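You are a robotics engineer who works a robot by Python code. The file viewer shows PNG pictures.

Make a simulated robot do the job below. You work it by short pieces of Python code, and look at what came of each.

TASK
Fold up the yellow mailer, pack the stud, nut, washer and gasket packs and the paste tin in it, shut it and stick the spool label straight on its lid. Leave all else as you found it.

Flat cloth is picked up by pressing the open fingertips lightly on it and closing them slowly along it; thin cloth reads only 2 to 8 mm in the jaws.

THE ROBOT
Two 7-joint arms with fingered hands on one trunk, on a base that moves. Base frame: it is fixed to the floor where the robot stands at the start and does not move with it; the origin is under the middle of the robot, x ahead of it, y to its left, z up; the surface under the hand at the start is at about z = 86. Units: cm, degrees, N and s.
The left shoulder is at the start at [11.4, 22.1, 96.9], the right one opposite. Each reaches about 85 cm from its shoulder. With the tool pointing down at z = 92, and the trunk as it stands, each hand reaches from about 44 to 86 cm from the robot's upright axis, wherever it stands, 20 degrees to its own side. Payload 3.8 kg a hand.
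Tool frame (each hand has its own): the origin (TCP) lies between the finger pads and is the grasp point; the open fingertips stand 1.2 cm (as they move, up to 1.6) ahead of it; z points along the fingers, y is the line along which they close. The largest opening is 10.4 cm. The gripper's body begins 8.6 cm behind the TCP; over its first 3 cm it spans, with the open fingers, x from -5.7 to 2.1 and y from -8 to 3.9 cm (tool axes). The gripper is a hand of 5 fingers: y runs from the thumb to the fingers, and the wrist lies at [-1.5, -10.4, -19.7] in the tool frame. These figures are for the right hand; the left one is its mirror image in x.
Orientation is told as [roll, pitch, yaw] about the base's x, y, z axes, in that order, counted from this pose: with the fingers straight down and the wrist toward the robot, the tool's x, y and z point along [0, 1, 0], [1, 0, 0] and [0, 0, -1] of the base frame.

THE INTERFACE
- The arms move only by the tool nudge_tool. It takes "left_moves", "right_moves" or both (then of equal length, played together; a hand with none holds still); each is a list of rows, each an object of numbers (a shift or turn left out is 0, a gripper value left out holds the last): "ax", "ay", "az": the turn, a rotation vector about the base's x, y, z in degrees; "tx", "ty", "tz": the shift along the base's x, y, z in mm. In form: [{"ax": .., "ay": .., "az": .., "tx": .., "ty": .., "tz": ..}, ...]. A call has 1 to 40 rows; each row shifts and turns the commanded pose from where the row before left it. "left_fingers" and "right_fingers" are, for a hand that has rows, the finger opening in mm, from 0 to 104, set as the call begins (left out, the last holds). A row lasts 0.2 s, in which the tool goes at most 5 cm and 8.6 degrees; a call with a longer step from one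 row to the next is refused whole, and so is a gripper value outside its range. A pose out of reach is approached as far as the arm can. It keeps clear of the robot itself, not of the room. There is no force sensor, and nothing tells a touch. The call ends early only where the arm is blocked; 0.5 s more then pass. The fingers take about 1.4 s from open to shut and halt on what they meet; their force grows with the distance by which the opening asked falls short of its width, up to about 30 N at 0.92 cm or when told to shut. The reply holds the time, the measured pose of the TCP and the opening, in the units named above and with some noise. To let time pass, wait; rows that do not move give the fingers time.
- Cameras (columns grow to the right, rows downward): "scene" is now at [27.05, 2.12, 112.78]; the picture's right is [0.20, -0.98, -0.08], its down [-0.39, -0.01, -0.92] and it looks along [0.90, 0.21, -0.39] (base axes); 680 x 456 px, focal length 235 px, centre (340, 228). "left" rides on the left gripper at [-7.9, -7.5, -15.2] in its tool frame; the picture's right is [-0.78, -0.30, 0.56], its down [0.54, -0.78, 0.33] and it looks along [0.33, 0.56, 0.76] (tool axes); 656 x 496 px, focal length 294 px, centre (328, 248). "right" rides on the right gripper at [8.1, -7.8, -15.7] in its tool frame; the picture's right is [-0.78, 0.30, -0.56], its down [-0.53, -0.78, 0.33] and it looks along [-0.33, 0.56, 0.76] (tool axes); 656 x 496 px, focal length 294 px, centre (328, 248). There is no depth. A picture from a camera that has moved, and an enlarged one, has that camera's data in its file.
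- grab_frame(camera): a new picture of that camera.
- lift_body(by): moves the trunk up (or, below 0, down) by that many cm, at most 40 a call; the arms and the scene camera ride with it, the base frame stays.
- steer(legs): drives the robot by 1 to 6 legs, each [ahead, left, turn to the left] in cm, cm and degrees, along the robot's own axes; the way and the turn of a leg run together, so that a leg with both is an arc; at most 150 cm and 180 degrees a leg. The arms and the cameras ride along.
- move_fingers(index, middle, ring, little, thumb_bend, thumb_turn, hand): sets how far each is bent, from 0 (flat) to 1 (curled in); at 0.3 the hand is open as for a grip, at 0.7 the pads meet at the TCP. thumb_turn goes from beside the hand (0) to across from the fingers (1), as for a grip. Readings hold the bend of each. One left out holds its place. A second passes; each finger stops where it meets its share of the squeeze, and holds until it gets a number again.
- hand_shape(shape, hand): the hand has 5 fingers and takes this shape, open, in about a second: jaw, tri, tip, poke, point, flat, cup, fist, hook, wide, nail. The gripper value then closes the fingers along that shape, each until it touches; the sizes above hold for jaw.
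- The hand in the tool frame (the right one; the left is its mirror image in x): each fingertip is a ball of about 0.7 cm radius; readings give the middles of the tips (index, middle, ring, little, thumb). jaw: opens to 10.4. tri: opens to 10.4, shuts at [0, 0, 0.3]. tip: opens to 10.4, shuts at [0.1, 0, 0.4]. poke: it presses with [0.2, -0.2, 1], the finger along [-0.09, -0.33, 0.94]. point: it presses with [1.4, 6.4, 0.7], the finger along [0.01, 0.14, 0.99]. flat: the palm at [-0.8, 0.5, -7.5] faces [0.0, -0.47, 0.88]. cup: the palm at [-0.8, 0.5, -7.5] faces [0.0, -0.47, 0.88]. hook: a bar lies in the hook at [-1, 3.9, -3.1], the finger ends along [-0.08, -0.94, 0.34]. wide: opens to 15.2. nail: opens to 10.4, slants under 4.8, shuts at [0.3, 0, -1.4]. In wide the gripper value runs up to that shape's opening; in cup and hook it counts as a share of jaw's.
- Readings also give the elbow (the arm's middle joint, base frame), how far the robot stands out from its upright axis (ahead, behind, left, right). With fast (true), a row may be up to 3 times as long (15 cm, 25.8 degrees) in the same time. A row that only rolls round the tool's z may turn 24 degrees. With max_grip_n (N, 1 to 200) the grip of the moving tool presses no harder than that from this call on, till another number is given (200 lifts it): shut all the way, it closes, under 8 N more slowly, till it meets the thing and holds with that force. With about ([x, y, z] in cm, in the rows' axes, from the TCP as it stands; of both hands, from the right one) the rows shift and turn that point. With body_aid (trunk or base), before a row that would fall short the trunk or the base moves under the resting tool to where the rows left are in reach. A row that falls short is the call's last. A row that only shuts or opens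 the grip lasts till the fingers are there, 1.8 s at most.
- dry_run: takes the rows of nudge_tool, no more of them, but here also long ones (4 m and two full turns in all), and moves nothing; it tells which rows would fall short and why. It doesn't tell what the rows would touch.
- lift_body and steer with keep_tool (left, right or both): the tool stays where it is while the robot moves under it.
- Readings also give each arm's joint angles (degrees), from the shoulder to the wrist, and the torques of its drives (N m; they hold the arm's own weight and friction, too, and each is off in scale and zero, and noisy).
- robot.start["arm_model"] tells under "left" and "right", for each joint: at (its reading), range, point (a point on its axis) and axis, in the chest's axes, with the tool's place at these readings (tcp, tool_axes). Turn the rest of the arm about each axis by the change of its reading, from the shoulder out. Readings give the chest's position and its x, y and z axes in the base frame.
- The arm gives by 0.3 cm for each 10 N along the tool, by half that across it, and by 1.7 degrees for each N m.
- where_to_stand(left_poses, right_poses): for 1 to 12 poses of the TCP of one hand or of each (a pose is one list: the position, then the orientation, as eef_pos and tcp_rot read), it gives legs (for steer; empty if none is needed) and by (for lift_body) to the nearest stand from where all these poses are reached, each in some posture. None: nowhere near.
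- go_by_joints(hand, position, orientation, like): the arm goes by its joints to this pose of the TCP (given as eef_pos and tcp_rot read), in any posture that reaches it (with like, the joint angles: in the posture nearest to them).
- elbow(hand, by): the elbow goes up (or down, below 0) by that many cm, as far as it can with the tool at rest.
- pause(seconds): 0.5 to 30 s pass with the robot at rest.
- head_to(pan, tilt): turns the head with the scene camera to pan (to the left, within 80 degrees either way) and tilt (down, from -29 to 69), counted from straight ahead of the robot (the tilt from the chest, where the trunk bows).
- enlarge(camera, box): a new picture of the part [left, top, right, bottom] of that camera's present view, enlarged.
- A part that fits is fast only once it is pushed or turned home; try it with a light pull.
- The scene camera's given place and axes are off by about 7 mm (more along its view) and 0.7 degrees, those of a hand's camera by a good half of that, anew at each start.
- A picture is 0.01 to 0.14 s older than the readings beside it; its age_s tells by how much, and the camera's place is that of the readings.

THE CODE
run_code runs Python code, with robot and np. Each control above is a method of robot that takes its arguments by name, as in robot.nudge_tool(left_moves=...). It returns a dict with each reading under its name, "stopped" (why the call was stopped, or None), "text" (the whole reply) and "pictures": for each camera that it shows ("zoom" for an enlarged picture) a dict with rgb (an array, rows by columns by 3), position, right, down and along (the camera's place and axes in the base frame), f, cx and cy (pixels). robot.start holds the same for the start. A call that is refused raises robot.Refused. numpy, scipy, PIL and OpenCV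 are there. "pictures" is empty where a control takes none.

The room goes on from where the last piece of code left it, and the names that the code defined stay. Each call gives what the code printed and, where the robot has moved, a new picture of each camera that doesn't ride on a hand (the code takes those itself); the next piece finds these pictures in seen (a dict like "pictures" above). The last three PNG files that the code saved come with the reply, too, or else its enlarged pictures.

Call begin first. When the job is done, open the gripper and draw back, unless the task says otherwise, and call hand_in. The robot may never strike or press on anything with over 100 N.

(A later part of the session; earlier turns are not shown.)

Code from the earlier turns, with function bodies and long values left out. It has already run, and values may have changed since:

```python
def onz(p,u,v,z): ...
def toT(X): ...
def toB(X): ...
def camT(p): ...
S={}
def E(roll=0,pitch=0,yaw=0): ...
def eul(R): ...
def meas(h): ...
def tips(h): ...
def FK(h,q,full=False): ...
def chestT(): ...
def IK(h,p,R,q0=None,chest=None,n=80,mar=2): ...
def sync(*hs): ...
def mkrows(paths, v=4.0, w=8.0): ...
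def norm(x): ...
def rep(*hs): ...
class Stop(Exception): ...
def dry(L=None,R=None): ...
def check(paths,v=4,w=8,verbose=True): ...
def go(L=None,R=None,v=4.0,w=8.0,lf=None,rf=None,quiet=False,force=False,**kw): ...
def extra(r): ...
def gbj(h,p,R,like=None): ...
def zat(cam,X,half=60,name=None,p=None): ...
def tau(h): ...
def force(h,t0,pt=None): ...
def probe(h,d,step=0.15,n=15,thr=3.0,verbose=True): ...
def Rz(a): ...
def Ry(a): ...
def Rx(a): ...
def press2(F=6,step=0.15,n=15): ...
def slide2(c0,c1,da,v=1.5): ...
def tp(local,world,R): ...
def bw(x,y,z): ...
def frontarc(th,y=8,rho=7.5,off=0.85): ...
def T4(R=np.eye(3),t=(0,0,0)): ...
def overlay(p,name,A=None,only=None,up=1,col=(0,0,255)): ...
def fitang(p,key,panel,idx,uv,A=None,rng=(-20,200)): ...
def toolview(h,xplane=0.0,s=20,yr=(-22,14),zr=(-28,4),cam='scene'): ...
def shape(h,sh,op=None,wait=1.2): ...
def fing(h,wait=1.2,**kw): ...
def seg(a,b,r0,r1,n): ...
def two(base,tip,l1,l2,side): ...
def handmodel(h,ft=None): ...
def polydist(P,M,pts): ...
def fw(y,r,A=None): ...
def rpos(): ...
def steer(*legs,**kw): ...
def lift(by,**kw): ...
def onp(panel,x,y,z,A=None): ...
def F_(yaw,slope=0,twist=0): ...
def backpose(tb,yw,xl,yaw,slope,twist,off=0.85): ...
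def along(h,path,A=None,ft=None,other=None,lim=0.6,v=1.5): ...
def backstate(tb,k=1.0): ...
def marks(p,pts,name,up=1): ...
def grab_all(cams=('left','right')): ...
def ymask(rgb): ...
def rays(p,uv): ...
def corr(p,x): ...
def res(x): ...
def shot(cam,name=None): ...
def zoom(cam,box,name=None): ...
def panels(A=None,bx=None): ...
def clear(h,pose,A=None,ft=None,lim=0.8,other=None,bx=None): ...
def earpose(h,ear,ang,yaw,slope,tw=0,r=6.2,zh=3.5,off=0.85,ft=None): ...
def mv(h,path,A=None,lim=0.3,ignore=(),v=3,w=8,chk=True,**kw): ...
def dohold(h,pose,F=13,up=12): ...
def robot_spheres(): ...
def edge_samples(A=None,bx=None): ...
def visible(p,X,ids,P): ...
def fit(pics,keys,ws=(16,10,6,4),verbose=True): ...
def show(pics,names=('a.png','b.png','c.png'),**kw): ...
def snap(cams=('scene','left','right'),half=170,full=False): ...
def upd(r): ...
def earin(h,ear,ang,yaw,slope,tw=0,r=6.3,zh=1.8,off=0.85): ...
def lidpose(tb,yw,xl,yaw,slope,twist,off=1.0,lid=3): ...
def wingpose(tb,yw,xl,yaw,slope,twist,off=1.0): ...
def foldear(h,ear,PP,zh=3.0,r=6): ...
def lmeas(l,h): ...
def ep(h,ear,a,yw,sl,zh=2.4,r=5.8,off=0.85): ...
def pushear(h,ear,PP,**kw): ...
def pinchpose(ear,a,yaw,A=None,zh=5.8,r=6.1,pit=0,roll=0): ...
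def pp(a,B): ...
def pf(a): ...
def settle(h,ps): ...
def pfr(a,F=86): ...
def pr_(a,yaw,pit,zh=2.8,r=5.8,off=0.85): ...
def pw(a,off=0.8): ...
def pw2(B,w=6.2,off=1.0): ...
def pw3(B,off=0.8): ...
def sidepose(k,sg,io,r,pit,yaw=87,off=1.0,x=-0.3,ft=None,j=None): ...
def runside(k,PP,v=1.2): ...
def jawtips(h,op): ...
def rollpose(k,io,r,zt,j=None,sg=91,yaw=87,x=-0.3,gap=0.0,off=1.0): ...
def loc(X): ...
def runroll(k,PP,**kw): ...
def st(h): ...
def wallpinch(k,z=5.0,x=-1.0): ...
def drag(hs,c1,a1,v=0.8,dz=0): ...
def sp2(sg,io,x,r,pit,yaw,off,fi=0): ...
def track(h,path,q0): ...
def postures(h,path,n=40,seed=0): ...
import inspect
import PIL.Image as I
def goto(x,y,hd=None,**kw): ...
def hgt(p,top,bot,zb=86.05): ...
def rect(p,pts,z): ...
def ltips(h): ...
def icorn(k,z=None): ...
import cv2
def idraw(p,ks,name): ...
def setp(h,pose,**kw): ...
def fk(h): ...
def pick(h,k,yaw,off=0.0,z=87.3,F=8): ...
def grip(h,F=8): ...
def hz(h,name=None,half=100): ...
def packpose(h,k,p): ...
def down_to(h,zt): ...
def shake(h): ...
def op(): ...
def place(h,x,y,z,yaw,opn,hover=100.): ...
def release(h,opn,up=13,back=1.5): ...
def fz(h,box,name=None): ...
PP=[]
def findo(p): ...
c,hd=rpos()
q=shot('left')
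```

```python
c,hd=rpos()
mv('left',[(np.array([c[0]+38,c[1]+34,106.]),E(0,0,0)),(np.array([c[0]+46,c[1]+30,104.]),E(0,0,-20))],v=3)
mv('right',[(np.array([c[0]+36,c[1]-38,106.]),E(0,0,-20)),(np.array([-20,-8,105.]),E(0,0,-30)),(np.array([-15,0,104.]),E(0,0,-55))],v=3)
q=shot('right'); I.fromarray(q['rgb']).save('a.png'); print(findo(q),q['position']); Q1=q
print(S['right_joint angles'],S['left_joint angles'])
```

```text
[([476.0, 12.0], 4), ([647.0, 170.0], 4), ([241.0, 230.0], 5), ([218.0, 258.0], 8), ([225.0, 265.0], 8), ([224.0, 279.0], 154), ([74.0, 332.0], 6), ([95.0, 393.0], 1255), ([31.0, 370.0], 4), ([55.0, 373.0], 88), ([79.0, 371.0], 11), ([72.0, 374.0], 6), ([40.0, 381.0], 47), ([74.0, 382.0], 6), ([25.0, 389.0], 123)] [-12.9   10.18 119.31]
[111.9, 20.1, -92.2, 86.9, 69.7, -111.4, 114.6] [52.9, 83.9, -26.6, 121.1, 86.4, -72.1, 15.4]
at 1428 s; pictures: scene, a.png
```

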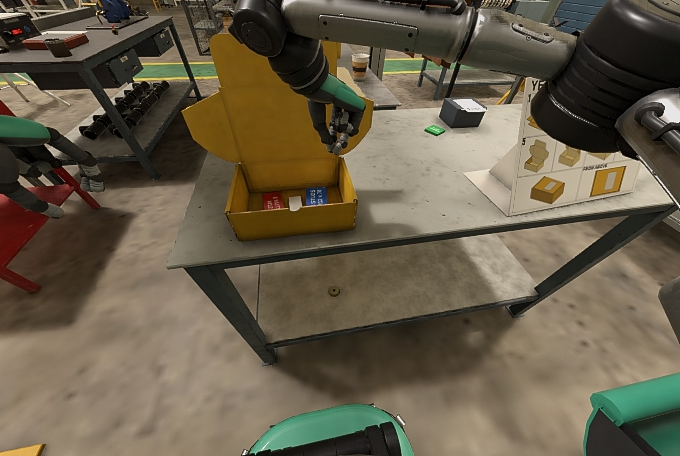

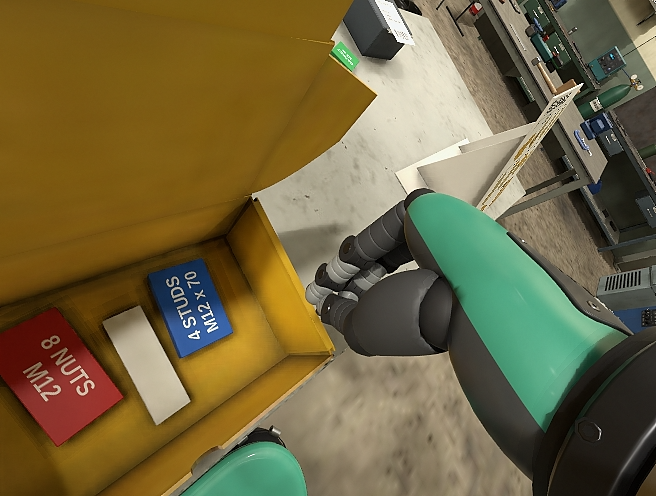

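```python
c,hd=rpos()
mv('right',[(np.array([-20,-8,105.]),E(0,0,-30)),(np.array([c[0]+36,c[1]-38,106.]),E(0,0,-20)),(np.array([c[0]+18,c[1]-58,106.]),E(0,0,-85))],v=3)
for i,(yaw,nm) in enumerate(((-125,'a.png'),(-160,'b.png'))):
    try:
        mv('right',[(np.array([c[0]+10,c[1]-62,106.]),E(0,0,yaw))],v=3)
    except Exception as e: print(e)
    q=shot('right'); I.fromarray(q['rgb']).save(nm); print(findo(q),q['position'],S['right_joint angles']); Q1=q
```

```text
[] [-49.55 -52.81 121.18] [88.6, 141.6, -66.0, 125.1, 70.4, -111.0, 101.6]
[([635.0, 126.0], 4), ([649.0, 152.0], 5), ([436.0, 164.0], 56), ([427.0, 168.0], 17), ([444.0, 182.0], 22), ([434.0, 179.0], 4), ([425.0, 187.0], 4), ([440.0, 192.0], 5), ([452.0, 192.0], 11)] [-50.6  -59.01 121.23] [63.0, 138.3, -59.3, 112.9, 91.1, -113.1, 136.8]
at 1436 s; pictures: scene, a.png, b.png
```

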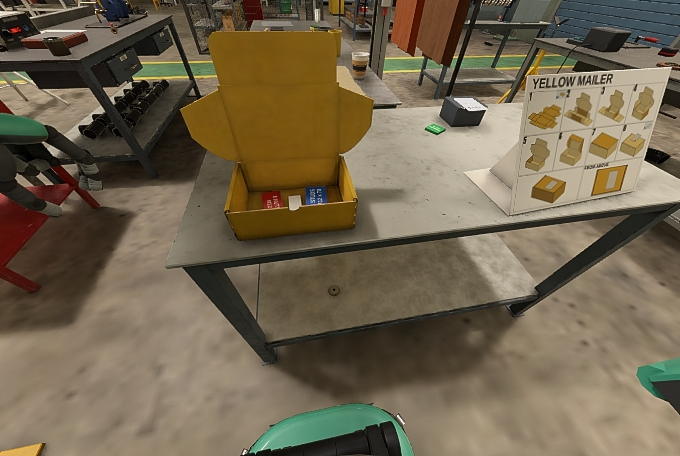

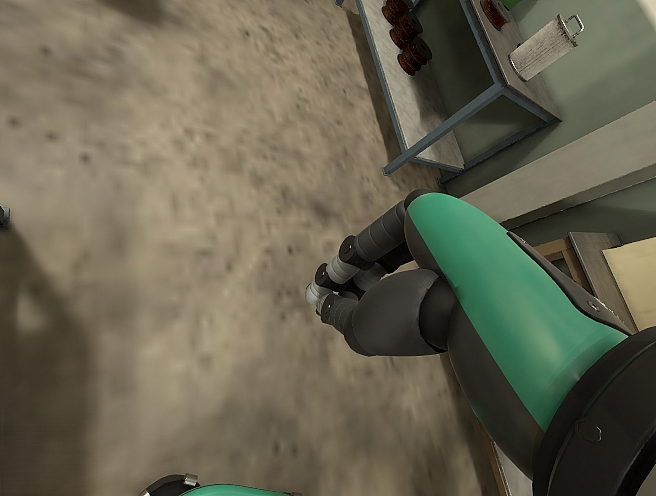

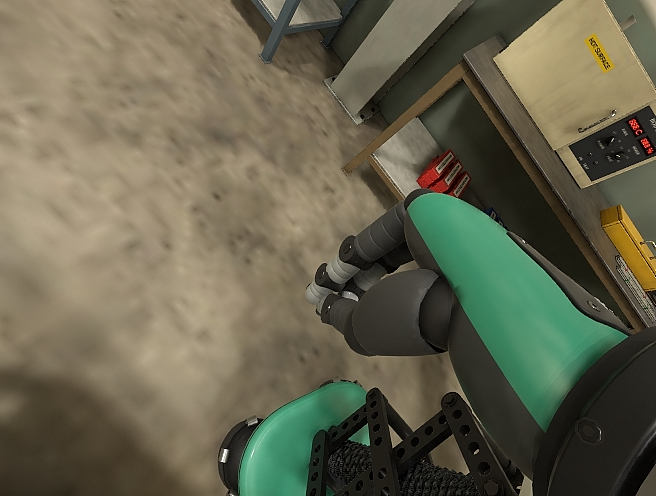

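```python
c,hd=rpos()
mv('right',[(np.array([c[0]+18,c[1]-58,106.]),E(0,0,-85)),(np.array([c[0]+32,c[1]-42,104.]),E(0,0,0))],v=3)
print(S['right_joint angles'],S['trunk travel left (down, up)'],S['chest position'])
cb=S['robot x, y, heading']; print(cb)
for z in (1.0,5,10,15,22):
    for pit in (0,25):
        r=robot.where_to_stand(right_poses=[[cb[0]+20,cb[1]-40,z,0,pit,0]])
        print(z,pit,{k:v for k,v in r.items() if k in ('legs','by')}, r['text'][:200])
```

```text
[101.5, 125.6, -72.4, 136.5, 95.5, -69.2, 12.9] [-22.2, 23.5] [-5.18, 70.01, 114.86]
[-6.11, 70.11, 5.4]
1.0 0 {'legs': None, 'by': None} legs: None
by: None
1.0 25 {'legs': None, 'by': None} legs: None
by: None
5 0 {'legs': None, 'by': None} legs: None
by: None
5 25 {'legs': None, 'by': None} legs: None
by: None
10 0 {'legs': None, 'by': None} legs: None
by: None
10 25 {'legs': [[0.0, -15.0, 0.0]], 'by': -20.0} legs: [[0.0, -15.0, 0.0]]
by: -20.0
15 0 {'legs': [[-7.5, -15.0, 0.0]], 'by': -20.0} legs: [[-7.5, -15.0, 0.0]]
by: -20.0
15 25 {'legs': [[0.0, -15.0, 0.0]], 'by': -20.0} legs: [[0.0, -15.0, 0.0]]
by: -20.0
22 0 {'legs': [[-7.5, -7.5, 0.0]], 'by': -20.0} legs: [[-7.5, -7.5, 0.0]]
by: -20.0
22 25 {'legs': [], 'by': -20.0} legs: []
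by: -20.0
at 1441 s; pictures: scene
```

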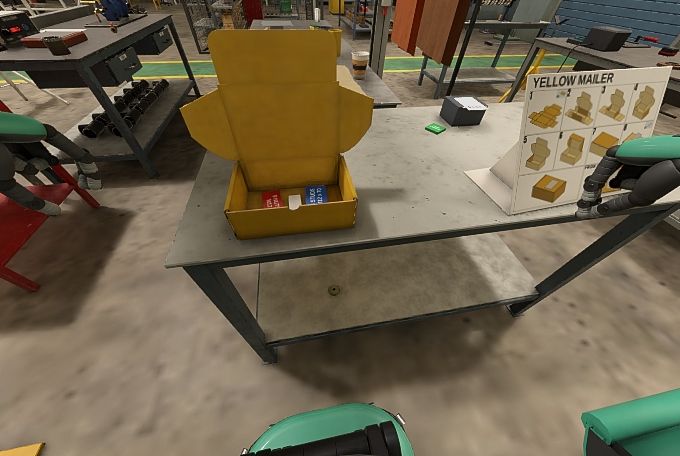

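```python
c,hd=rpos()
mv('right',[(np.array([c[0]+45,c[1]-25,104.]),E(0,0,20))],v=3)
mv('left',[(np.array([c[0]+46,c[1]+25,104.]),E(0,0,-20))],v=3)
goto(-130,8)
upd(robot.head_to(pan=0,tilt=45))
p=shot('scene'); print(findo(p))
```

```text
None [] (array([-130.73,    7.51]), 0.4)
[([458.0, 0.0], 4), ([93.0, 22.0], 10), ([85.0, 25.0], 14), ([92.0, 93.0], 6), ([167.0, 106.0], 4), ([164.0, 108.0], 4), ([106.0, 112.0], 17), ([109.0, 117.0], 5), ([149.0, 128.0], 10), ([67.0, 137.0], 14), ([148.0, 134.0], 4), ([109.0, 145.0], 121), ([128.0, 146.0], 4), ([134.0, 148.0], 5), ([91.0, 158.0], 43)]
at 1448 s; pictures: scene
```

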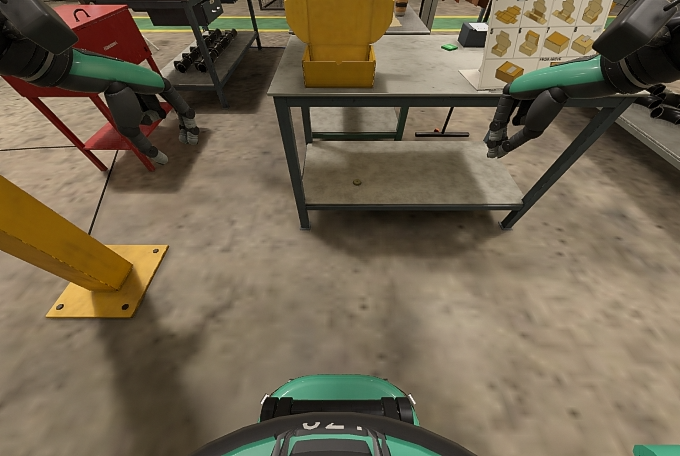

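```python
z=zoom('scene',[420,110,500,164],'a.png')
z2=zoom('scene',[290,130,530,260],'b.png')
```

```text
at 1448 s; pictures: a.png, b.png
```

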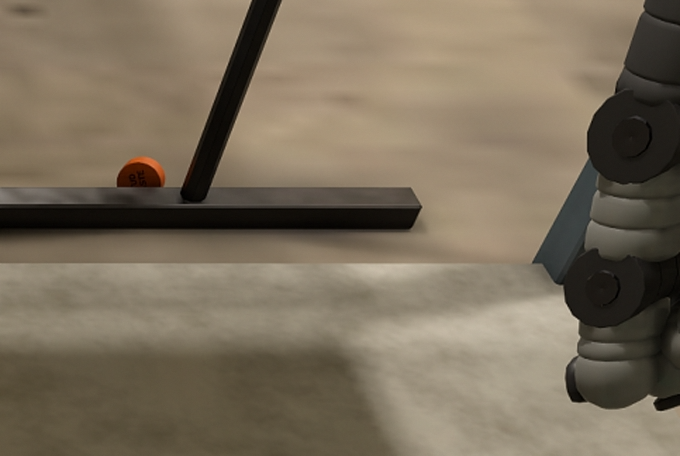

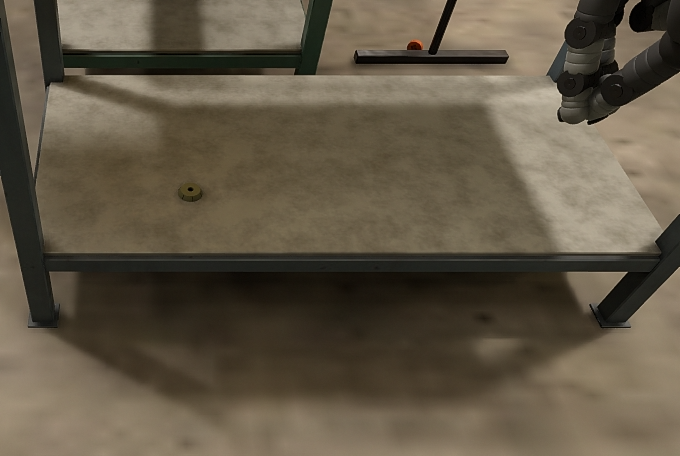

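```python
T0=onz(z,141,178,2.45); print('tin',T0)
upd(robot.pause(seconds=3))
z1=zoom('scene',[420,110,500,164],'a.png')
print(findo(z1),findo(z))
m=robot.start['arm_model']['right']; P=np.array(m['point']); A=np.array(m['axis'])
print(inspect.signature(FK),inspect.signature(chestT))
print(np.linalg.norm(P[3]-P[1]),np.linalg.norm(P[5]-P[3]),np.linalg.norm(np.array(m['tcp'])-P[5]))
print(robot.start['trunk travel left (down, up)'],robot.start['chest position'],robot.start['chest axes'],robot.start['stands out'])
print([k for k in robot.start.keys()])
```

```text
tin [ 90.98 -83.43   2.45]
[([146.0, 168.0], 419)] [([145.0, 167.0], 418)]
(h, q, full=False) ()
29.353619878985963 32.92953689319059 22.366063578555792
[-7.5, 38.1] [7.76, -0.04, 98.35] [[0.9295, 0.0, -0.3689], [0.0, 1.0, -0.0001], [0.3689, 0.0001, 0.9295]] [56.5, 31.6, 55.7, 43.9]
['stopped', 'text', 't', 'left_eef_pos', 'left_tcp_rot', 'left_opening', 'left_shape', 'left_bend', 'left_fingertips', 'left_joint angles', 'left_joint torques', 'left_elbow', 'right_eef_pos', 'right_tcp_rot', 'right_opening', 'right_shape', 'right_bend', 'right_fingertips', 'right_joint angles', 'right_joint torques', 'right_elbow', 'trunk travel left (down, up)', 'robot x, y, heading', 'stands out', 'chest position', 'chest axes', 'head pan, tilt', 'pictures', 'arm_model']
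at 1451 s; pictures: scene, a.png
```

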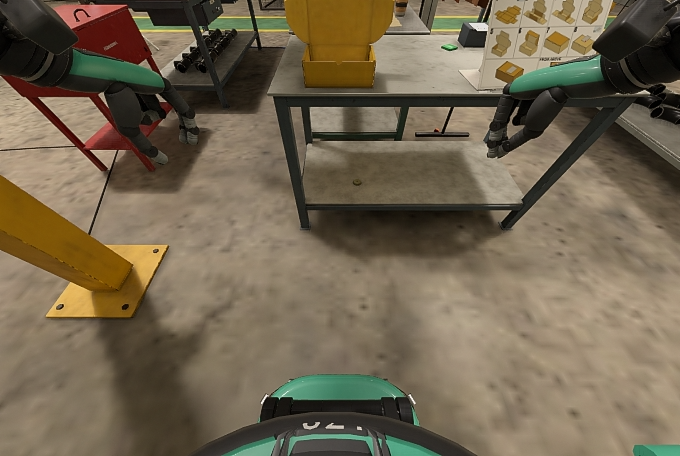

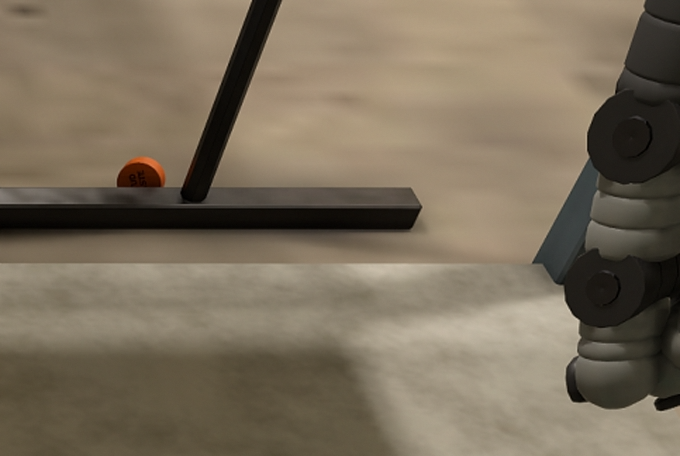

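```python
for i in range(3):
    d=S['trunk travel left (down, up)'][0]
    if d>-0.2: break
    r=upd(robot.lift_body(by=max(d,-40)))
    ch=np.array(S['chest position']); ax=np.array(S['chest axes'])
    print(S['stopped'],S['trunk travel left (down, up)'],ch,ax[0],'shoulder',ch+ax[0]*3.96,S['stands out'])
sync('left','right')
print(meas('left')[0],meas('right')[0],rpos(),toT(ch), S['right_joint angles'])
```

```text
None [0.0, 45.6] [-54.76  64.91  89.21] [ 0.86  0.09 -0.51] shoulder [-51.37  65.26  87.19] [52.8, 38.3, 58.0, 58.2]
[-84.54  32.92  81.9 ] [-85.31 -17.13  81.81] (array([-130.74,    7.51]), 0.4) [-118.9     7.51   89.21] [83.6, 104.4, -21.5, 140.9, 105.2, -69.3, 26.6]
at 1455 s; pictures: scene
```

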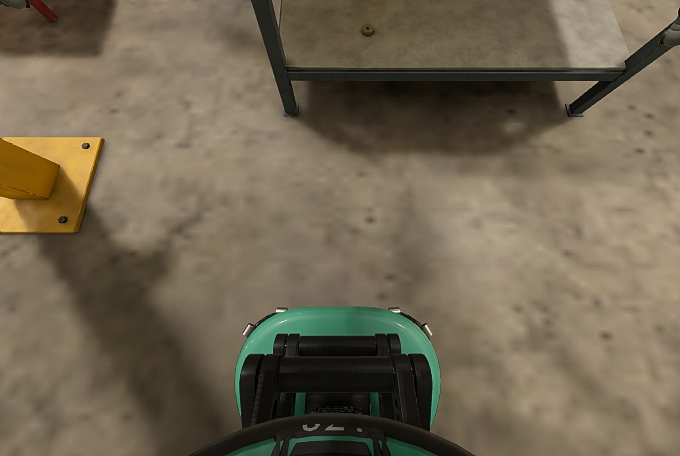

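```python
p=shot('scene'); c,hd=rpos(); print(p['position'])
for z_ in (10,15,20,25):
    print(z_,[np.round(onz(p,u,v,z_)[:2]-c,1).tolist() for u,v in [(338,306),(235,385),(441,385),(245,333),(432,333),(282,309)]])
CH_LOW=dict(pos=Rz(-hd)@(toT(np.array(S['chest position']))-np.r_[c,0]),ax=np.array(S['chest axes'])); print(CH_LOW)
zoom('scene',[200,280,480,456],'a.png')
upd(robot.lift_body(by=22.2)); sync('left','right'); print(S['chest position'],meas('left')[0],meas('right')[0])
upd(robot.head_to(pan=0,tilt=36))
goto(-95,-50); goto(-92,-163); goto(40,-165,90); goto(85,-168,90)
upd(robot.head_to(pan=0,tilt=30))
```

```text
[-102.61    7.06   93.99]
10 [[22.5, -0.0], [-1.4, 32.2], [-1.0, -32.7], [13.8, 30.6], [14.1, -31.2], [21.4, 18.9]]
15 [[22.8, -0.0], [0.4, 30.2], [0.7, -30.7], [14.6, 28.8], [15.0, -29.4], [21.8, 17.8]]
20 [[23.1, -0.1], [2.1, 28.3], [2.5, -28.8], [15.5, 26.9], [15.8, -27.6], [22.2, 16.6]]
25 [[23.5, -0.1], [3.9, 26.3], [4.2, -26.9], [16.3, 25.1], [16.6, -25.7], [22.6, 15.5]]
{'pos': array([11.84, -0.08, 89.21]), 'ax': array([[ 0.86,  0.09, -0.51],
       [-0.1 ,  0.99,  0.  ],
       [ 0.51,  0.05,  0.86]])}
[-65.02, 63.9, 114.62] [-84.39  32.9  103.92] [-85.07 -17.02 103.85]
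None [] (array([-94.18, -49.27]), 0.6)
None [] (array([ -93.1 , -162.79]), -0.2)
None [] (array([ -92.95, -162.86]), 89.7)
None [] (array([  39.47, -163.16]), 91.3)
None [] (array([  39.23, -163.41]), 90.1)
None [] (array([  85.77, -167.55]), 90.0)
at 1487 s; pictures: scene, a.png
```

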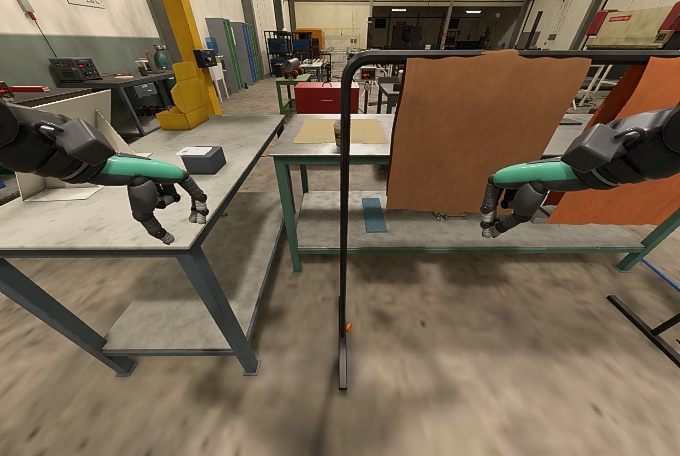

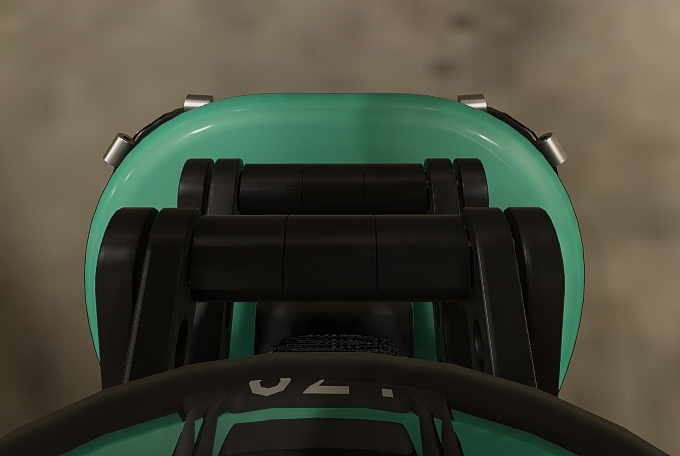

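```python
p=shot('scene'); PA=p; print(p['position'])
zA=zoom('scene',[310,290,400,350],'a.png')
zB=zoom('scene',[270,280,420,400],'b.png')
for nm,(u,v),z_ in [('foot near end',(343,389),0),('foot far end',(342,297),3),('post base',(343,337),3),('far foot near',(680,366),0),('far foot far',(610,296),3),('far post',(655,333),3),('table2 leg',(297,271),0),('table2 leg r',(622,270),0),('table leg',(251,373),0),('tin',(349,327),2.4)]:
    print(nm,onz(p,u,v,z_))
def ony(p,u,v,y):
    a=onz(p,u,v,0.); b=onz(p,u,v,50.); t=(y-a[1])/(b[1]-a[1]); return a+t*(b-a)
for nm,(u,v) in [('bar',(400,54)),('hide TL',(407,58)),('hide BL',(388,209)),('hide BR',(520,216)),('hide TR',(590,58)),('post top',(346,80)),('hide2 BL',(550,222))]:
    print(nm,ony(p,u,v,-87.5))
```

```text
[  86.12 -151.83  127.52]
foot near end [  87.74 -112.24    0.  ]
foot far end [ 87.6  -63.68   3.  ]
post base [ 87.96 -88.99   3.  ]
far foot near [ 257.32 -102.25    0.  ]
far foot far [255.49 -62.84   3.  ]
far post [258.58 -86.72   3.  ]
table2 leg [ 55.85 -39.88   0.  ]
table2 leg r [287.97 -38.74   0.  ]
table leg [  42.65 -105.45    0.  ]
tin [ 91.39 -83.     2.4 ]
bar [ 99.36 -87.5  125.47]
hide TL [101.03 -87.5  124.76]
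hide BL [101.96 -87.5   84.59]
hide BR [146.61 -87.5   81.83]
hide TR [141.66 -87.5  124.82]
post top [ 87.56 -87.5  120.58]
hide2 BL [158.08 -87.5   79.33]
at 1487 s; pictures: a.png, b.png
```

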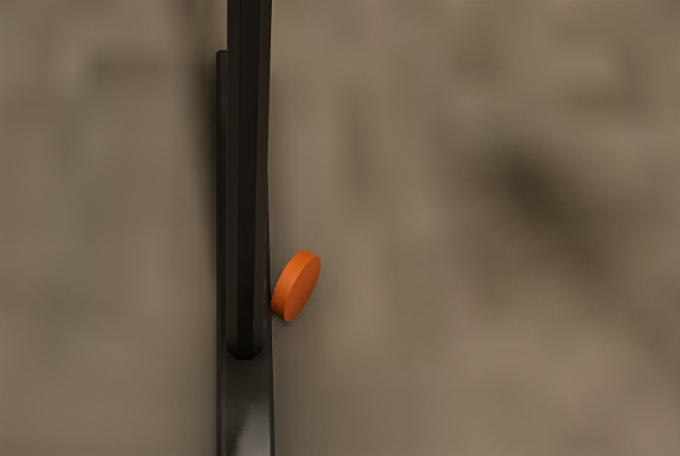

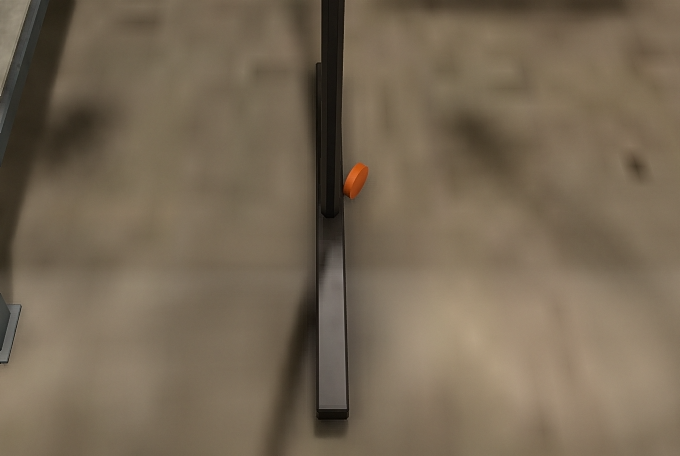

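```python
Wt=np.array([-1.5,-10.4,-19.7])
shape('right','flat',wait=1.5); print('flat',S['right_fingertips'],S['right_bend'])
FT={}
for b in (0,0.1,0.2,0.3,0.4,0.5,0.6,0.7):
    upd(robot.move_fingers(index=b,middle=b,ring=b,little=b,hand='right')); upd(robot.pause(seconds=0.8))
    f=np.array(S['right_fingertips']); FT[b]=f
    print(b,f[:4].tolist(),np.round(np.linalg.norm(f[:4]-Wt,axis=1),1))
upd(robot.move_fingers(index=0.1,middle=0.1,ring=0.1,little=0.1,hand='right'))
TH_={}
for tt in (0,0.33,0.66,1.0):
    for b in (0,0.3,0.5,0.7,0.85,1.0):
        upd(robot.move_fingers(thumb_bend=b,thumb_turn=tt,hand='right')); upd(robot.pause(seconds=0.6))
        f=np.array(S['right_fingertips'])[4]; TH_[tt,b]=f
        print('th',tt,b,f,round(np.linalg.norm(f-Wt),1))
```

```text
flat [[1.25, 9.6, -2.53], [-1.14, 10.61, -1.87], [-3.3, 9.83, -2.38], [-5.5, 7.57, -3.55], [4.04, 5.73, -4.65]] [0.01, 0.0, 0.0, 0.01, 0.32, 0.0]
0 [[1.18, 9.64, -2.43], [-1.14, 10.61, -1.87], [-3.3, 9.83, -2.38], [-5.5, 7.57, -3.55]] [26.6 27.6 26.7 24.5]
0.1 [[0.98, 8.53, -1.31], [-1.09, 9.14, -0.71], [-3.1, 8.72, -1.25], [-5.2, 6.77, -2.89]] [26.5 27.3 26.6 24.3]
0.2 [[0.81, 7.06, -0.35], [-1.12, 7.7, 0.02], [-2.92, 7.41, -0.52], [-5.01, 6.31, -2.38]] [26.2 26.8 26.2 24.3]
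0.3 [[0.64, 5.49, 0.42], [-1.07, 5.87, 0.38], [-2.87, 5.96, 0.03], [-4.71, 5.23, -1.63]] [25.7 25.8 25.7 24.1]
0.4 [[0.57, 5.87, 0.37], [-1.07, 4.68, 0.41], [-2.66, 4.67, -0.02], [-4.65, 4.31, -1.27]] [25.9 25.1 24.8 23.8]
0.5 [[0.71, 5.38, 0.52], [-1.1, 3.28, 0.42], [-2.69, 3.37, 0.06], [-4.83, 3.41, -1.17]] [25.7 24.3 24.1 23.3]
0.6 [[0.72, 3.84, 0.66], [-1.11, 2.0, 0.41], [-2.68, 1.96, -0.03], [-4.93, 2.13, -1.19]] [24.9 23.6 23.3 22.6]
0.7 [[0.6, 0.81, 0.48], [-1.07, 0.66, 0.41], [-2.63, 0.74, 0.04], [-5.04, 0.84, -1.14]] [23.2 23.  22.7 22. ]
th 0 0 [10.76 -4.41 -8.92] 17.4
th 0 0.3 [10.8  -2.97 -8.01] 18.5
th 0 0.5 [10.12 -0.3  -7.69] 19.5
th 0 0.7 [ 9.74  0.76 -6.57] 20.6
th 0 0.85 [ 7.64  2.89 -5.41] 21.5
th 0 1.0 [ 3.99  4.26 -4.9 ] 21.5
th 0.33 0 [ 8.91 -6.59 -4.89] 18.5
th 0.33 0.3 [ 8.88 -4.86 -3.8 ] 19.8
th 0.33 0.5 [ 8.36 -2.52 -3.25] 20.7
th 0.33 0.7 [ 7.11  0.35 -2.76] 21.8
th 0.33 0.85 [ 6.38  1.74 -2.81] 22.2
th 0.33 1.0 [ 3.49  3.8  -4.28] 21.5
th 0.66 0 [ 7.17 -7.24 -3.16] 18.9
th 0.66 0.3 [ 5.05 -5.99 -0.92] 20.4
th 0.66 0.5 [ 4.86 -5.18 -0.64] 20.8
th 0.66 0.7 [ 4.51 -2.67  0.04] 22.0
th 0.66 0.85 [ 3.98  0.73 -0.86] 22.6
th 0.66 1.0 [ 3.42  3.7  -3.97] 21.7
th 1.0 0 [ 6.92 -7.41 -3.  ] 18.9
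th 1.0 0.3 [ 0.03 -5.93  0.2 ] 20.5
th 1.0 0.5 [-0.2  -5.07  0.23] 20.7
th 1.0 0.7 [-0.39 -2.25  0.68] 22.0
th 1.0 0.85 [ 0.13 -0.5   0.32] 22.4
th 1.0 1.0 [ 1.69  2.88 -2.2 ] 22.2
at 1549 s; pictures: scene
```

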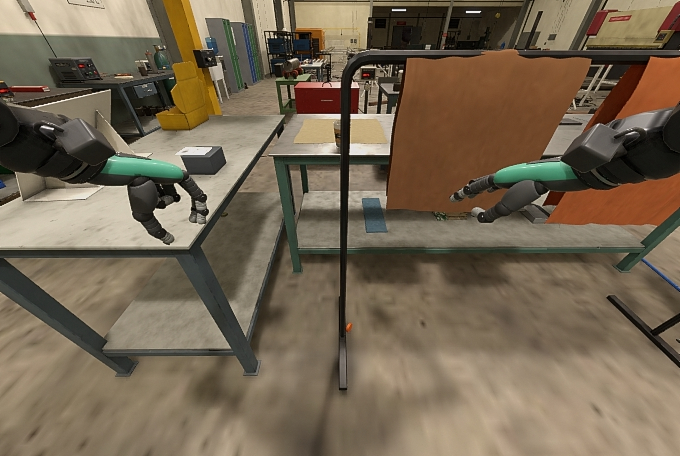

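```python
print(chestT())
q=np.array(S['right_joint angles']); r=FK('right',q,True); print(type(r),len(r)); print(r)
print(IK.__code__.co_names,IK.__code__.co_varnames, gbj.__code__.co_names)
m=robot.start['arm_model']['right']
from scipy.spatial.transform import Rotation as Rot
def fkc(h,q):
    m=robot.start['arm_model'][h]; P=np.array(m['point']); A=np.array(m['axis']); A=A/np.linalg.norm(A,axis=1)[:,None]
    R=np.eye(3); t=np.zeros(3); pts=[]; axs=[]
    for i in range(7):
        pts.append(R@P[i]+t); axs.append(R@A[i])
        Ri=Rot.from_rotvec(A[i]*np.radians(q[i]-m['at'][i])).as_matrix()
        t=t+R@(P[i]-Ri@P[i]); R=R@Ri
    return R@np.array(m['tcp'])+t, R@np.array(m['tool_axes']).T, np.array(pts), np.array(axs)
for q4 in (2,5,10,15,20,30):
    p,R,pts,ax=fkc('right',[0,0,0,q4,0,0,0]); print(q4,np.linalg.norm(pts[5]-pts[1]),np.linalg.norm(p-pts[1]))
p,R,pts,ax=fkc('right',[0,0,0,2,0,0,0]); print(p,R,pts,ax,R.T@(pts[5]-p),R.T@ax[6])
```

```text
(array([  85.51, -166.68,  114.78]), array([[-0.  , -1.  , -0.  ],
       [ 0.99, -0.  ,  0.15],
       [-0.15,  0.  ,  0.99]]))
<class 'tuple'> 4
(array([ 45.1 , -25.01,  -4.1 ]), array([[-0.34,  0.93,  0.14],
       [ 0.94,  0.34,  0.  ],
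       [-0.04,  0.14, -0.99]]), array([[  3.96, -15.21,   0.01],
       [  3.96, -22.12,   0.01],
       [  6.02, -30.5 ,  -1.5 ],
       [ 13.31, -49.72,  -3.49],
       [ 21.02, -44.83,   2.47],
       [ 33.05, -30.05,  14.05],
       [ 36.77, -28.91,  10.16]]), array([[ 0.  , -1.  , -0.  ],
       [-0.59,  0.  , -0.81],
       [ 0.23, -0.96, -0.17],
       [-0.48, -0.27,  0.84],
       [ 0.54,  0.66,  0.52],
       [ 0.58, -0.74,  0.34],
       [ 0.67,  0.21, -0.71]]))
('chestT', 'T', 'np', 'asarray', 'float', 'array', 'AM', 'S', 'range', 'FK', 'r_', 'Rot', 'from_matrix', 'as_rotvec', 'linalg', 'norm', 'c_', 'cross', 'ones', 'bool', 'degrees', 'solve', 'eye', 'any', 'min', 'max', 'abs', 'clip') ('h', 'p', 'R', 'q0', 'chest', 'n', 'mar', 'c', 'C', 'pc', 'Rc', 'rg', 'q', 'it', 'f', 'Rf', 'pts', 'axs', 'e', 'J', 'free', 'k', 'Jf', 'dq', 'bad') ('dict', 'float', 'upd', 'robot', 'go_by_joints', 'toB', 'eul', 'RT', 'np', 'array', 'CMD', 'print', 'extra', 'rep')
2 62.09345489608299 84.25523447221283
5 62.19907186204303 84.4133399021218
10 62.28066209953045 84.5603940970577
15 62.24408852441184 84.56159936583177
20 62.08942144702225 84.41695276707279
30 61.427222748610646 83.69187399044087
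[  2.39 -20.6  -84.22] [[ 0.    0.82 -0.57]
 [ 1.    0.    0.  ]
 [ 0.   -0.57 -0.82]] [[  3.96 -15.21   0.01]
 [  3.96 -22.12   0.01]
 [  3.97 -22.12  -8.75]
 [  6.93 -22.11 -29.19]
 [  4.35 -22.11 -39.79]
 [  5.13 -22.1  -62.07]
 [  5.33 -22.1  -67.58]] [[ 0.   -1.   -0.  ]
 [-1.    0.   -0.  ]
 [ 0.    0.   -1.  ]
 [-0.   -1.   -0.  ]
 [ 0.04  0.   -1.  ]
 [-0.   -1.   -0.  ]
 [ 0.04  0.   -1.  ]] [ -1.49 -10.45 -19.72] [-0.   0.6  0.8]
at 1549 s; pictures: none, as the robot has not moved
```

```python
shape('right','jaw',op=40,wait=1.0)
goto(125,-157,90); goto(125,-157,180)
print(rpos(),S['stands out'])
upd(robot.lift_body(by=S['trunk travel left (down, up)'][0])); sync('left','right')
print(S['trunk travel left (down, up)'],chestT(),S['chest axes'],S['stands out'])
upd(robot.head_to(pan=-60,tilt=20))
```

```text
None [] (array([ 124.95, -157.15]), 90.2)
None [] (array([ 125.23, -157.51]), -181.9)
None [] (array([ 125.29, -156.39]), -182.0)
(array([ 125.29, -156.39]), -182.0) [52.8, 35.2, 56.7, 57.3]
[0.0, 45.6] (array([ 113.29, -156.5 ,   89.35]), array([[-0.86, -0.03, -0.51],
       [ 0.03, -1.  ,  0.01],
       [-0.51, -0.  ,  0.86]])) [[-0.8606, -0.0574, -0.506], [0.0665, -0.9978, -0.0001], [-0.5049, -0.0337, 0.8625]] [52.8, 35.2, 58.3, 58.3]
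at 1566 s; pictures: scene
```

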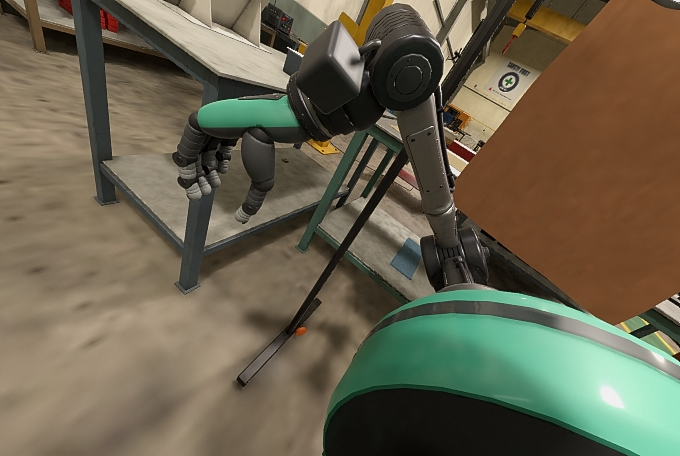

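```python
def wrap(a): return (a+180)%360-180
def goto(x,y,hd=None,**kw):
    c,h=rpos()
    if hd is not None and abs(wrap(hd-h))>0.7:
        steer([0,0,float(wrap(hd-h))],**kw); c,h=rpos()
    d=Rz(-h)[:2,:2]@(np.array([x,y])-c)
    if np.linalg.norm(d)>0.5: steer([float(d[0]),float(d[1]),0],**kw)
    sync('left','right')
zC=zat('scene',np.array([91.4,-83,2.4]),22,'a.png')
goto(137,-157,180)
c,hd=rpos(); cp,CA=chestT(); SH=cp+CA@np.array([3.96,-22.12,0]); print('shoulder',SH,c,hd)
MT=np.array([-2.05,8.0,-0.55])
def hang(M,dh,inc,lat=0,MT=MT):
    # hand hanging: wrist->tip line leans by inc toward the back of the hand, which faces heading dh
    u=MT-Wt; u/=np.linalg.norm(u)
    d=np.array([0,u[2],-u[1]]); d/=np.linalg.norm(d); x=np.cross(d,u)
    Bt=np.c_[x,d,u]
    Rw=Rz(dh)@Ry(-inc)@Rx(lat)@np.array([[0,1,0],[1,0,0],[0,0,-1.]])
    R=Rw@Bt.T
    return np.asarray(M)-R@MT,R
OFF=np.array([91.6,-82.7,0])-np.array([106,-101.5,0])
for z in (20,10,3.5):
    M=np.r_[SH[:2]+OFF[:2],z]; p,R=hang(M,185,12)
    print(z,p,eul(R),'wrist',p+R@Wt,'dist',np.linalg.norm(p+R@Wt-SH),'cam',p+R@[8.1,-7.8,-15.7])
path=[hang(np.r_[SH[:2]+OFF[:2],z],185,12) for z in (20,10,3.5)]
for r in postures('right',path,n=80)[:25]: print(r)
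```

```text
None [] (array([ 124.49, -156.73]), -179.6)
None [] (array([ 137.63, -156.95]), -179.9)
shoulder [ 122.29 -134.92   87.31] [ 137.63 -156.95] -179.9
20 [ 115.13 -117.44   23.8 ] [   1.37   31.85 -174.03] wrist [ 113.39 -115.64   45.98] dist 46.46340095144659 cam [ 114.18 -125.3    41.41]
10 [ 115.13 -117.44   13.8 ] [   1.37   31.85 -174.03] wrist [ 113.39 -115.64   35.98] dist 55.54621596559892 cam [ 114.18 -125.3    31.41]
3.5 [ 115.13 -117.44    7.3 ] [   1.37   31.85 -174.03] wrist [ 113.39 -115.64   29.48] dist 61.60259345333037 cam [ 114.18 -125.3    24.91]
(27, array([-16.,  40.,   1.,  95.,  40., -43.,  -3.]), array([ 24.,  23., -15.,  29.,  65., -22., -47.]))
(27, array([-16.,  43.,  -2.,  95.,  40., -41.,   0.]), array([ 24.,  24., -19.,  29.,  68., -21., -46.]))
(27, array([-16.,  43.,  -2.,  95.,  40., -41.,   1.]), array([ 24.,  24., -19.,  29.,  68., -21., -46.]))
(27, array([ -6.,   4.,  29.,  95.,  26., -62., -38.]), array([ 25.,  12.,  24.,  29.,  37., -29., -61.]))
(27, array([-12.,  58., -17.,  95.,  40., -32.,  18.]), array([ 26.,  28., -36.,  29.,  81., -17., -43.]))
(27, array([-13.,  21.,  15.,  95.,  34., -54., -22.]), array([ 23.,  18.,   5.,  29.,  50., -26., -53.]))
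(27, array([ -4.,  66., -31.,  95.,  38., -27.,  30.]), array([ 29.,  30., -49.,  29.,  91., -15., -42.]))
(27, array([-12.,  20.,  16.,  95.,  34., -54., -22.]), array([ 23.,  17.,   6.,  29.,  50., -26., -53.]))
(27, array([  1.,  69., -39.,  95.,  35., -25.,  36.]), array([ 30.,  31., -56.,  29.,  98., -13., -43.]))
(27, array([-11.,  16.,  19.,  95.,  32., -56., -27.]), array([ 23.,  16.,  11.,  29.,  46., -27., -55.]))
(27, array([-15.,  49.,  -7.,  95.,  41., -38.,   6.]), array([ 25.,  25., -25.,  29.,  72., -20., -45.]))
(27, array([-12.,  58., -17.,  95.,  40., -32.,  17.]), array([ 26.,  28., -35.,  29.,  80., -18., -43.]))
(27, array([  6.,  71., -46.,  95.,  34., -24.,  40.]), array([ 31.,  32., -61.,  29., 103., -12., -43.]))
(27, array([-10.,  14.,  21.,  95.,  31., -57., -28.]), array([ 23.,  15.,  13.,  29.,  45., -28., -56.]))
(27, array([-12.,  19.,  17.,  95.,  33., -55., -24.]), array([ 23.,  17.,   7.,  29.,  48., -27., -54.]))
(27, array([-15.,  34.,   5.,  95.,  38., -46.,  -9.]), array([ 23.,  22., -10.,  29.,  61., -23., -49.]))
(27, array([ -3.,  67., -33.,  95.,  37., -27.,  32.]), array([ 29.,  30., -51.,  29.,  93., -14., -42.]))
(27, array([-15.,  49.,  -7.,  95.,  41., -37.,   7.]), array([ 25.,  26., -26.,  29.,  73., -20., -45.]))
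(27, array([-15.,  35.,   5.,  95.,  39., -46.,  -8.]), array([ 24.,  22., -11.,  29.,  62., -23., -49.]))
(27, array([-12.,  57., -16.,  95.,  40., -33.,  16.]), array([ 26.,  28., -35.,  29.,  80., -18., -43.]))
(27, array([ 13.,  73., -55.,  95.,  32., -23.,  46.]), array([ 32.,  32., -65.,  29., 108., -11., -44.]))
(26, array([  51.,   75., -100.,   95.,   18.,  -18.,   71.]), array([  45.,   32., -111.,   28.,   22.,    7.,   80.]))
(26, array([ -5.,   3.,  30.,  95.,  25., -62., -40.]), array([ 25.,  12.,  26.,  29.,  36., -30., -61.]))
(26, array([  55.,   75., -104.,   95.,   17.,  -18.,   73.]), array([  44.,   33., -109.,   28.,   18.,    7.,   83.]))
(26, array([  57.,   75., -107.,   95.,   16.,  -18.,   75.]), array([  44.,   33., -108.,   28.,   15.,    7.,   85.]))
at 1568 s; pictures: scene, a.png
```

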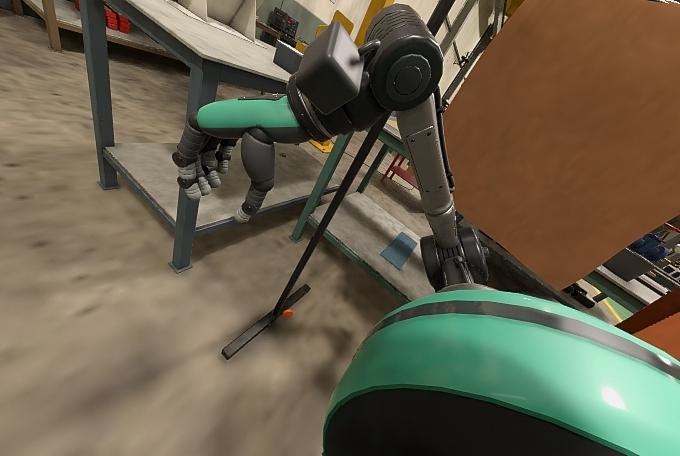

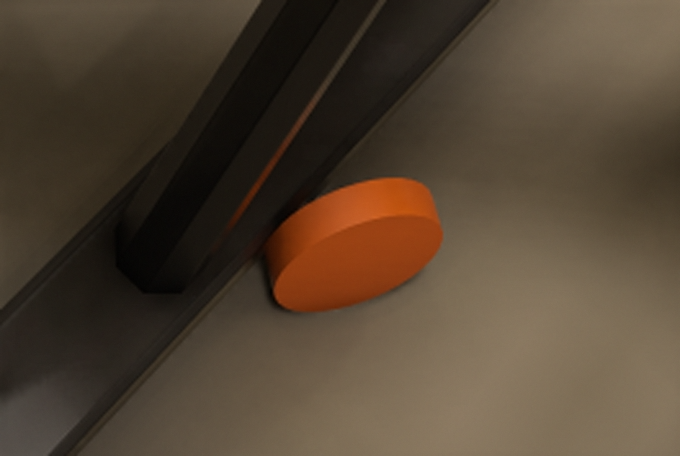

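```python
sync('left','right')
M0=np.r_[SH[:2]+OFF[:2],0]
p20,R20=hang(M0+[0,0,20],185,12)
path=[(np.array([97,-124,58.]),E(0,15,190)),(np.array([108,-118,33.]),R20),(p20,R20)]
go(R=path,v=3.5,w=7)
print(S['right_elbow'],toT(np.array(S['right_elbow'])))
upd(robot.move_fingers(index=0.5,middle=0.25,ring=0.04,little=0.3,thumb_bend=0.3,thumb_turn=1.0,hand='right')); upd(robot.pause(seconds=2))
go(R=hang(M0+[0,0,9],185,12),v=2)
print(toT(np.array(S['right_elbow'])),S['right_fingertips'],S['right_bend'])
print(tips('right'))
q=shot('right'); I.fromarray(q['rgb']).save('a.png')
```

```text
DRY: right hand would fall short: row 2, 3, 4, 5, 6, 7, 9, 11 (row 2: joint 4 at its end (1 is at the shoulder); short by 1.8 cm and 1.0 degrees; another posture of the arm reaches the last pose; with body_aid the robot looks for a place from which the rows are in reach)
right fingertips at the last pose, as now bent (base frame): [[188.3, -38.1, 22.3], [187.9, -36.5, 22.2], [187.6, -34.9, 22.4], [186.3, -33.5, 23.4], [192.8, -36.6, 25.2]]
Traceback (most recent call last):
  File "code198", line 5, in <module>
    go(R=path,v=3.5,w=7)
    ~~^^^^^^^^^^^^^^^^^^
  File "code13", line 27, in go
    print('DRY:',d['text']);raise Stop()
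                            ^^^^^^^^^^^^
Stop
at 1568 s; pictures: scene
```

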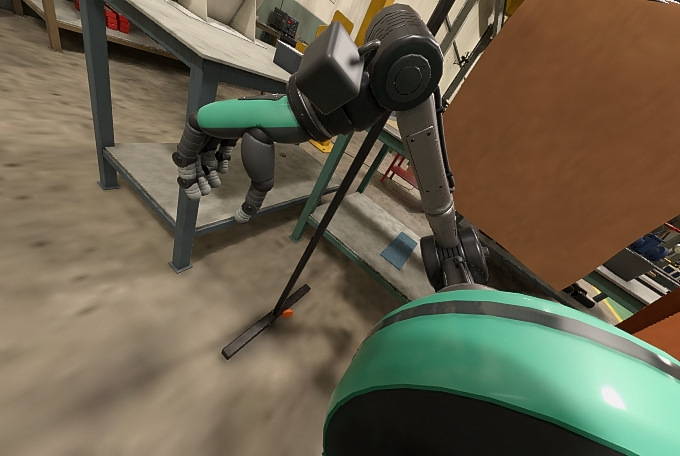

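```python
sync('left','right')
path=[(np.array([82,-130,66.]),E(0,5,195)),(np.array([90,-124,44.]),E(0,18,190)),(np.array([106,-118,28.]),R20),(p20,R20)]
go(R=path,v=3.5,w=7)
print(S['right_elbow'],toT(np.array(S['right_elbow'])))
upd(robot.move_fingers(index=0.5,middle=0.25,ring=0.04,little=0.3,thumb_bend=0.3,thumb_turn=1.0,hand='right')); upd(robot.pause(seconds=2))
go(R=hang(M0+[0,0,9],185,12),v=2)
print(toT(np.array(S['right_elbow'])),S['right_fingertips'],S['right_bend'])
print(tips('right'))
q=shot('right'); I.fromarray(q['rgb']).save('a.png')
```

```text
right p [ 115.25 -117.57   23.94] eul [   2.   32. -174.] err [ 0.13 -0.13  0.14] [-0.3  0.   0.1] open 3.91 q [ -3.  68. -34.  95.  37. -26.  32.]
[201.29, -27.14, 75.33] [ 127.15 -108.66   75.33]
right p [ 115.26 -117.69   12.97] eul [   1.   32. -174.] err [ 0.14 -0.25  0.17] [-0.  -0.1  0.1] open 7.75 q [ 16.  47. -47.  62.  50. -19.   9.]
[ 125.14 -114.99   65.96] [[0.61, 3.26, 0.42], [-1.15, 6.84, 0.29], [-3.18, 9.34, -2.06], [-4.28, 5.7, -1.85], [0.01, -5.85, 0.18]] [0.5, 0.25, 0.04, 0.3, 0.34, 0.97]
[[ 112.79 -118.58   10.9 ]
 [ 109.53 -117.15    9.09]
 [ 105.99 -115.43    9.72]
 [ 109.07 -114.     11.44]
 [ 120.3  -117.16   15.91]]
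at 1579 s; pictures: scene, a.png
```

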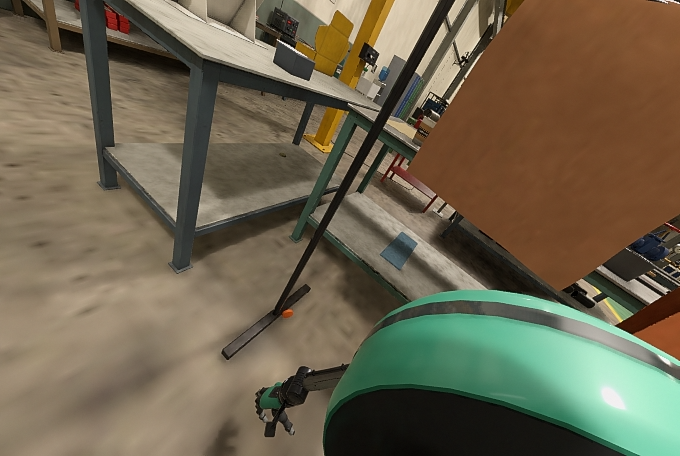

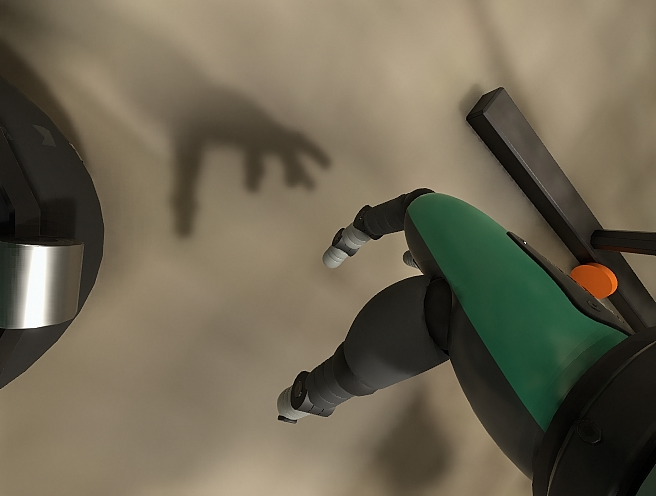

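```python
for z in (6,4.5,3.5):
    go(R=hang(M0+[0,0,z],185,12),v=0.8); upd(robot.pause(seconds=0.5)); print(tips('right')[1:3].tolist())
go(R=hang(M0+[0,0,6],185,12),v=0.8)
CAMP={'left':np.array([-7.9,-7.5,-15.2]),'right':np.array([8.1,-7.8,-15.7])}
CAMA={'left':np.array([[-0.78,-0.30,0.56],[0.54,-0.78,0.33],[0.33,0.56,0.76]]),'right':np.array([[-0.78,0.30,-0.56],[-0.53,-0.78,0.33],[-0.33,0.56,0.76]])}
def aim(h,cpos,target,roll,uv=(0.45,-0.1)):
    # pose that puts the hand camera at cpos and shows target at normalised picture place uv
    A=CAMA[h]; ray=A[2]+uv[0]*A[0]+uv[1]*A[1]; ray/=np.linalg.norm(ray)
    d=np.asarray(target,float)-cpos; d/=np.linalg.norm(d)
    R0=E(0,0,roll); a=R0@ray; ax=np.cross(a,d); ang=np.arctan2(np.linalg.norm(ax),a@d)
    R=Rot.from_rotvec(ax/np.linalg.norm(ax)*ang).as_matrix()@R0
    return np.asarray(cpos)-R@CAMP[h],R
cpos=M0+[-5,-38,45]
for yaw in (60,90,120,150):
    p,R=aim('left',cpos,M0+[0,0,3],yaw); r=IK('left',p,R)
    print(yaw,p,eul(R),'wrist',p+R@(Wt*[-1,1,1]),r)
print(meas('left'),S['left_joint angles'])
```

```text
right p [ 115.37 -117.62    9.85] eul [   1.   32. -174.] err [ 0.24 -0.18  0.05] [-0.  -0.1  0.1] open 7.75 q [ 23.  41. -53.  49.  64. -14.  -6.]
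[[109.63841579537376, -117.09012084008926, 5.957193331680271], [106.09639648385622, -115.37400073414759, 6.591567810060006]]
right p [ 115.15 -117.55    8.44] eul [   1.   32. -174.] err [ 0.03 -0.11  0.14] [-0.  -0.1  0. ] open 7.75 q [ 27.  37. -58.  40.  80. -12. -20.]
[[109.46594176150596, -117.00314577352134, 4.557193331680271], [105.92692303789116, -115.28084629460245, 5.191567810060006]]
right p [ 115.34 -117.59    7.53] eul [   1.   32. -174.] err [ 0.21 -0.16  0.23] [-0.  -0.1  0. ] open 7.74 q [ 28.  32. -53.  32.  91. -14. -37.]
[[109.61238773952354, -117.04742961957896, 3.6271933316802714], [106.070368428006, -115.3313095136373, 4.261567810060006]]
right p [ 115.34 -117.58    9.88] eul [   1.   32. -174.] err [ 0.22 -0.15  0.08] [ 0.1 -0.   0.1] open 7.74 q [ 26.  42. -62.  49.  65. -12.  -0.]
60 [  95.99 -140.17   34.64] [ 15.61 -13.83  67.61] wrist [  93.94 -155.26   50.97] (array([ 53.01,  11.21, -68.93,  78.07,  71.73, -40.31, -81.06]), 0.006312456627136084)
90 [  95.34 -142.99   32.01] [ -1.69 -14.85  90.53] wrist [  93.4  -158.09   48.34] (array([ 49.86,  12.41, -64.72,  74.75,  71.69, -37.82, -62.82]), 0.0027352116257171478)
120 [  96.37 -145.84   29.55] [-17.89  -9.34 112.53] wrist [  94.53 -160.93   45.91] (array([ 44.89,  14.23, -60.29,  74.13,  67.56, -36.08, -41.31]), 0.0017312603096333343)
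150 [  99.02 -148.28   27.66] [-31.23   1.95 132.76] wrist [  97.27 -163.32   44.07] (array([ 38.09,  16.42, -55.84,  76.55,  59.05, -35.52, -14.72]), 0.025357434889349866)
(array([  91.03, -182.22,   82.11]), array([[-0.34, -0.94,  0.  ],
       [-0.94,  0.34,  0.  ],
       [-0.  ,  0.  , -1.  ]])) [51.3, 77.0, 16.3, 138.8, 91.4, -91.8, 29.4]
at 1584 s; pictures: scene
```

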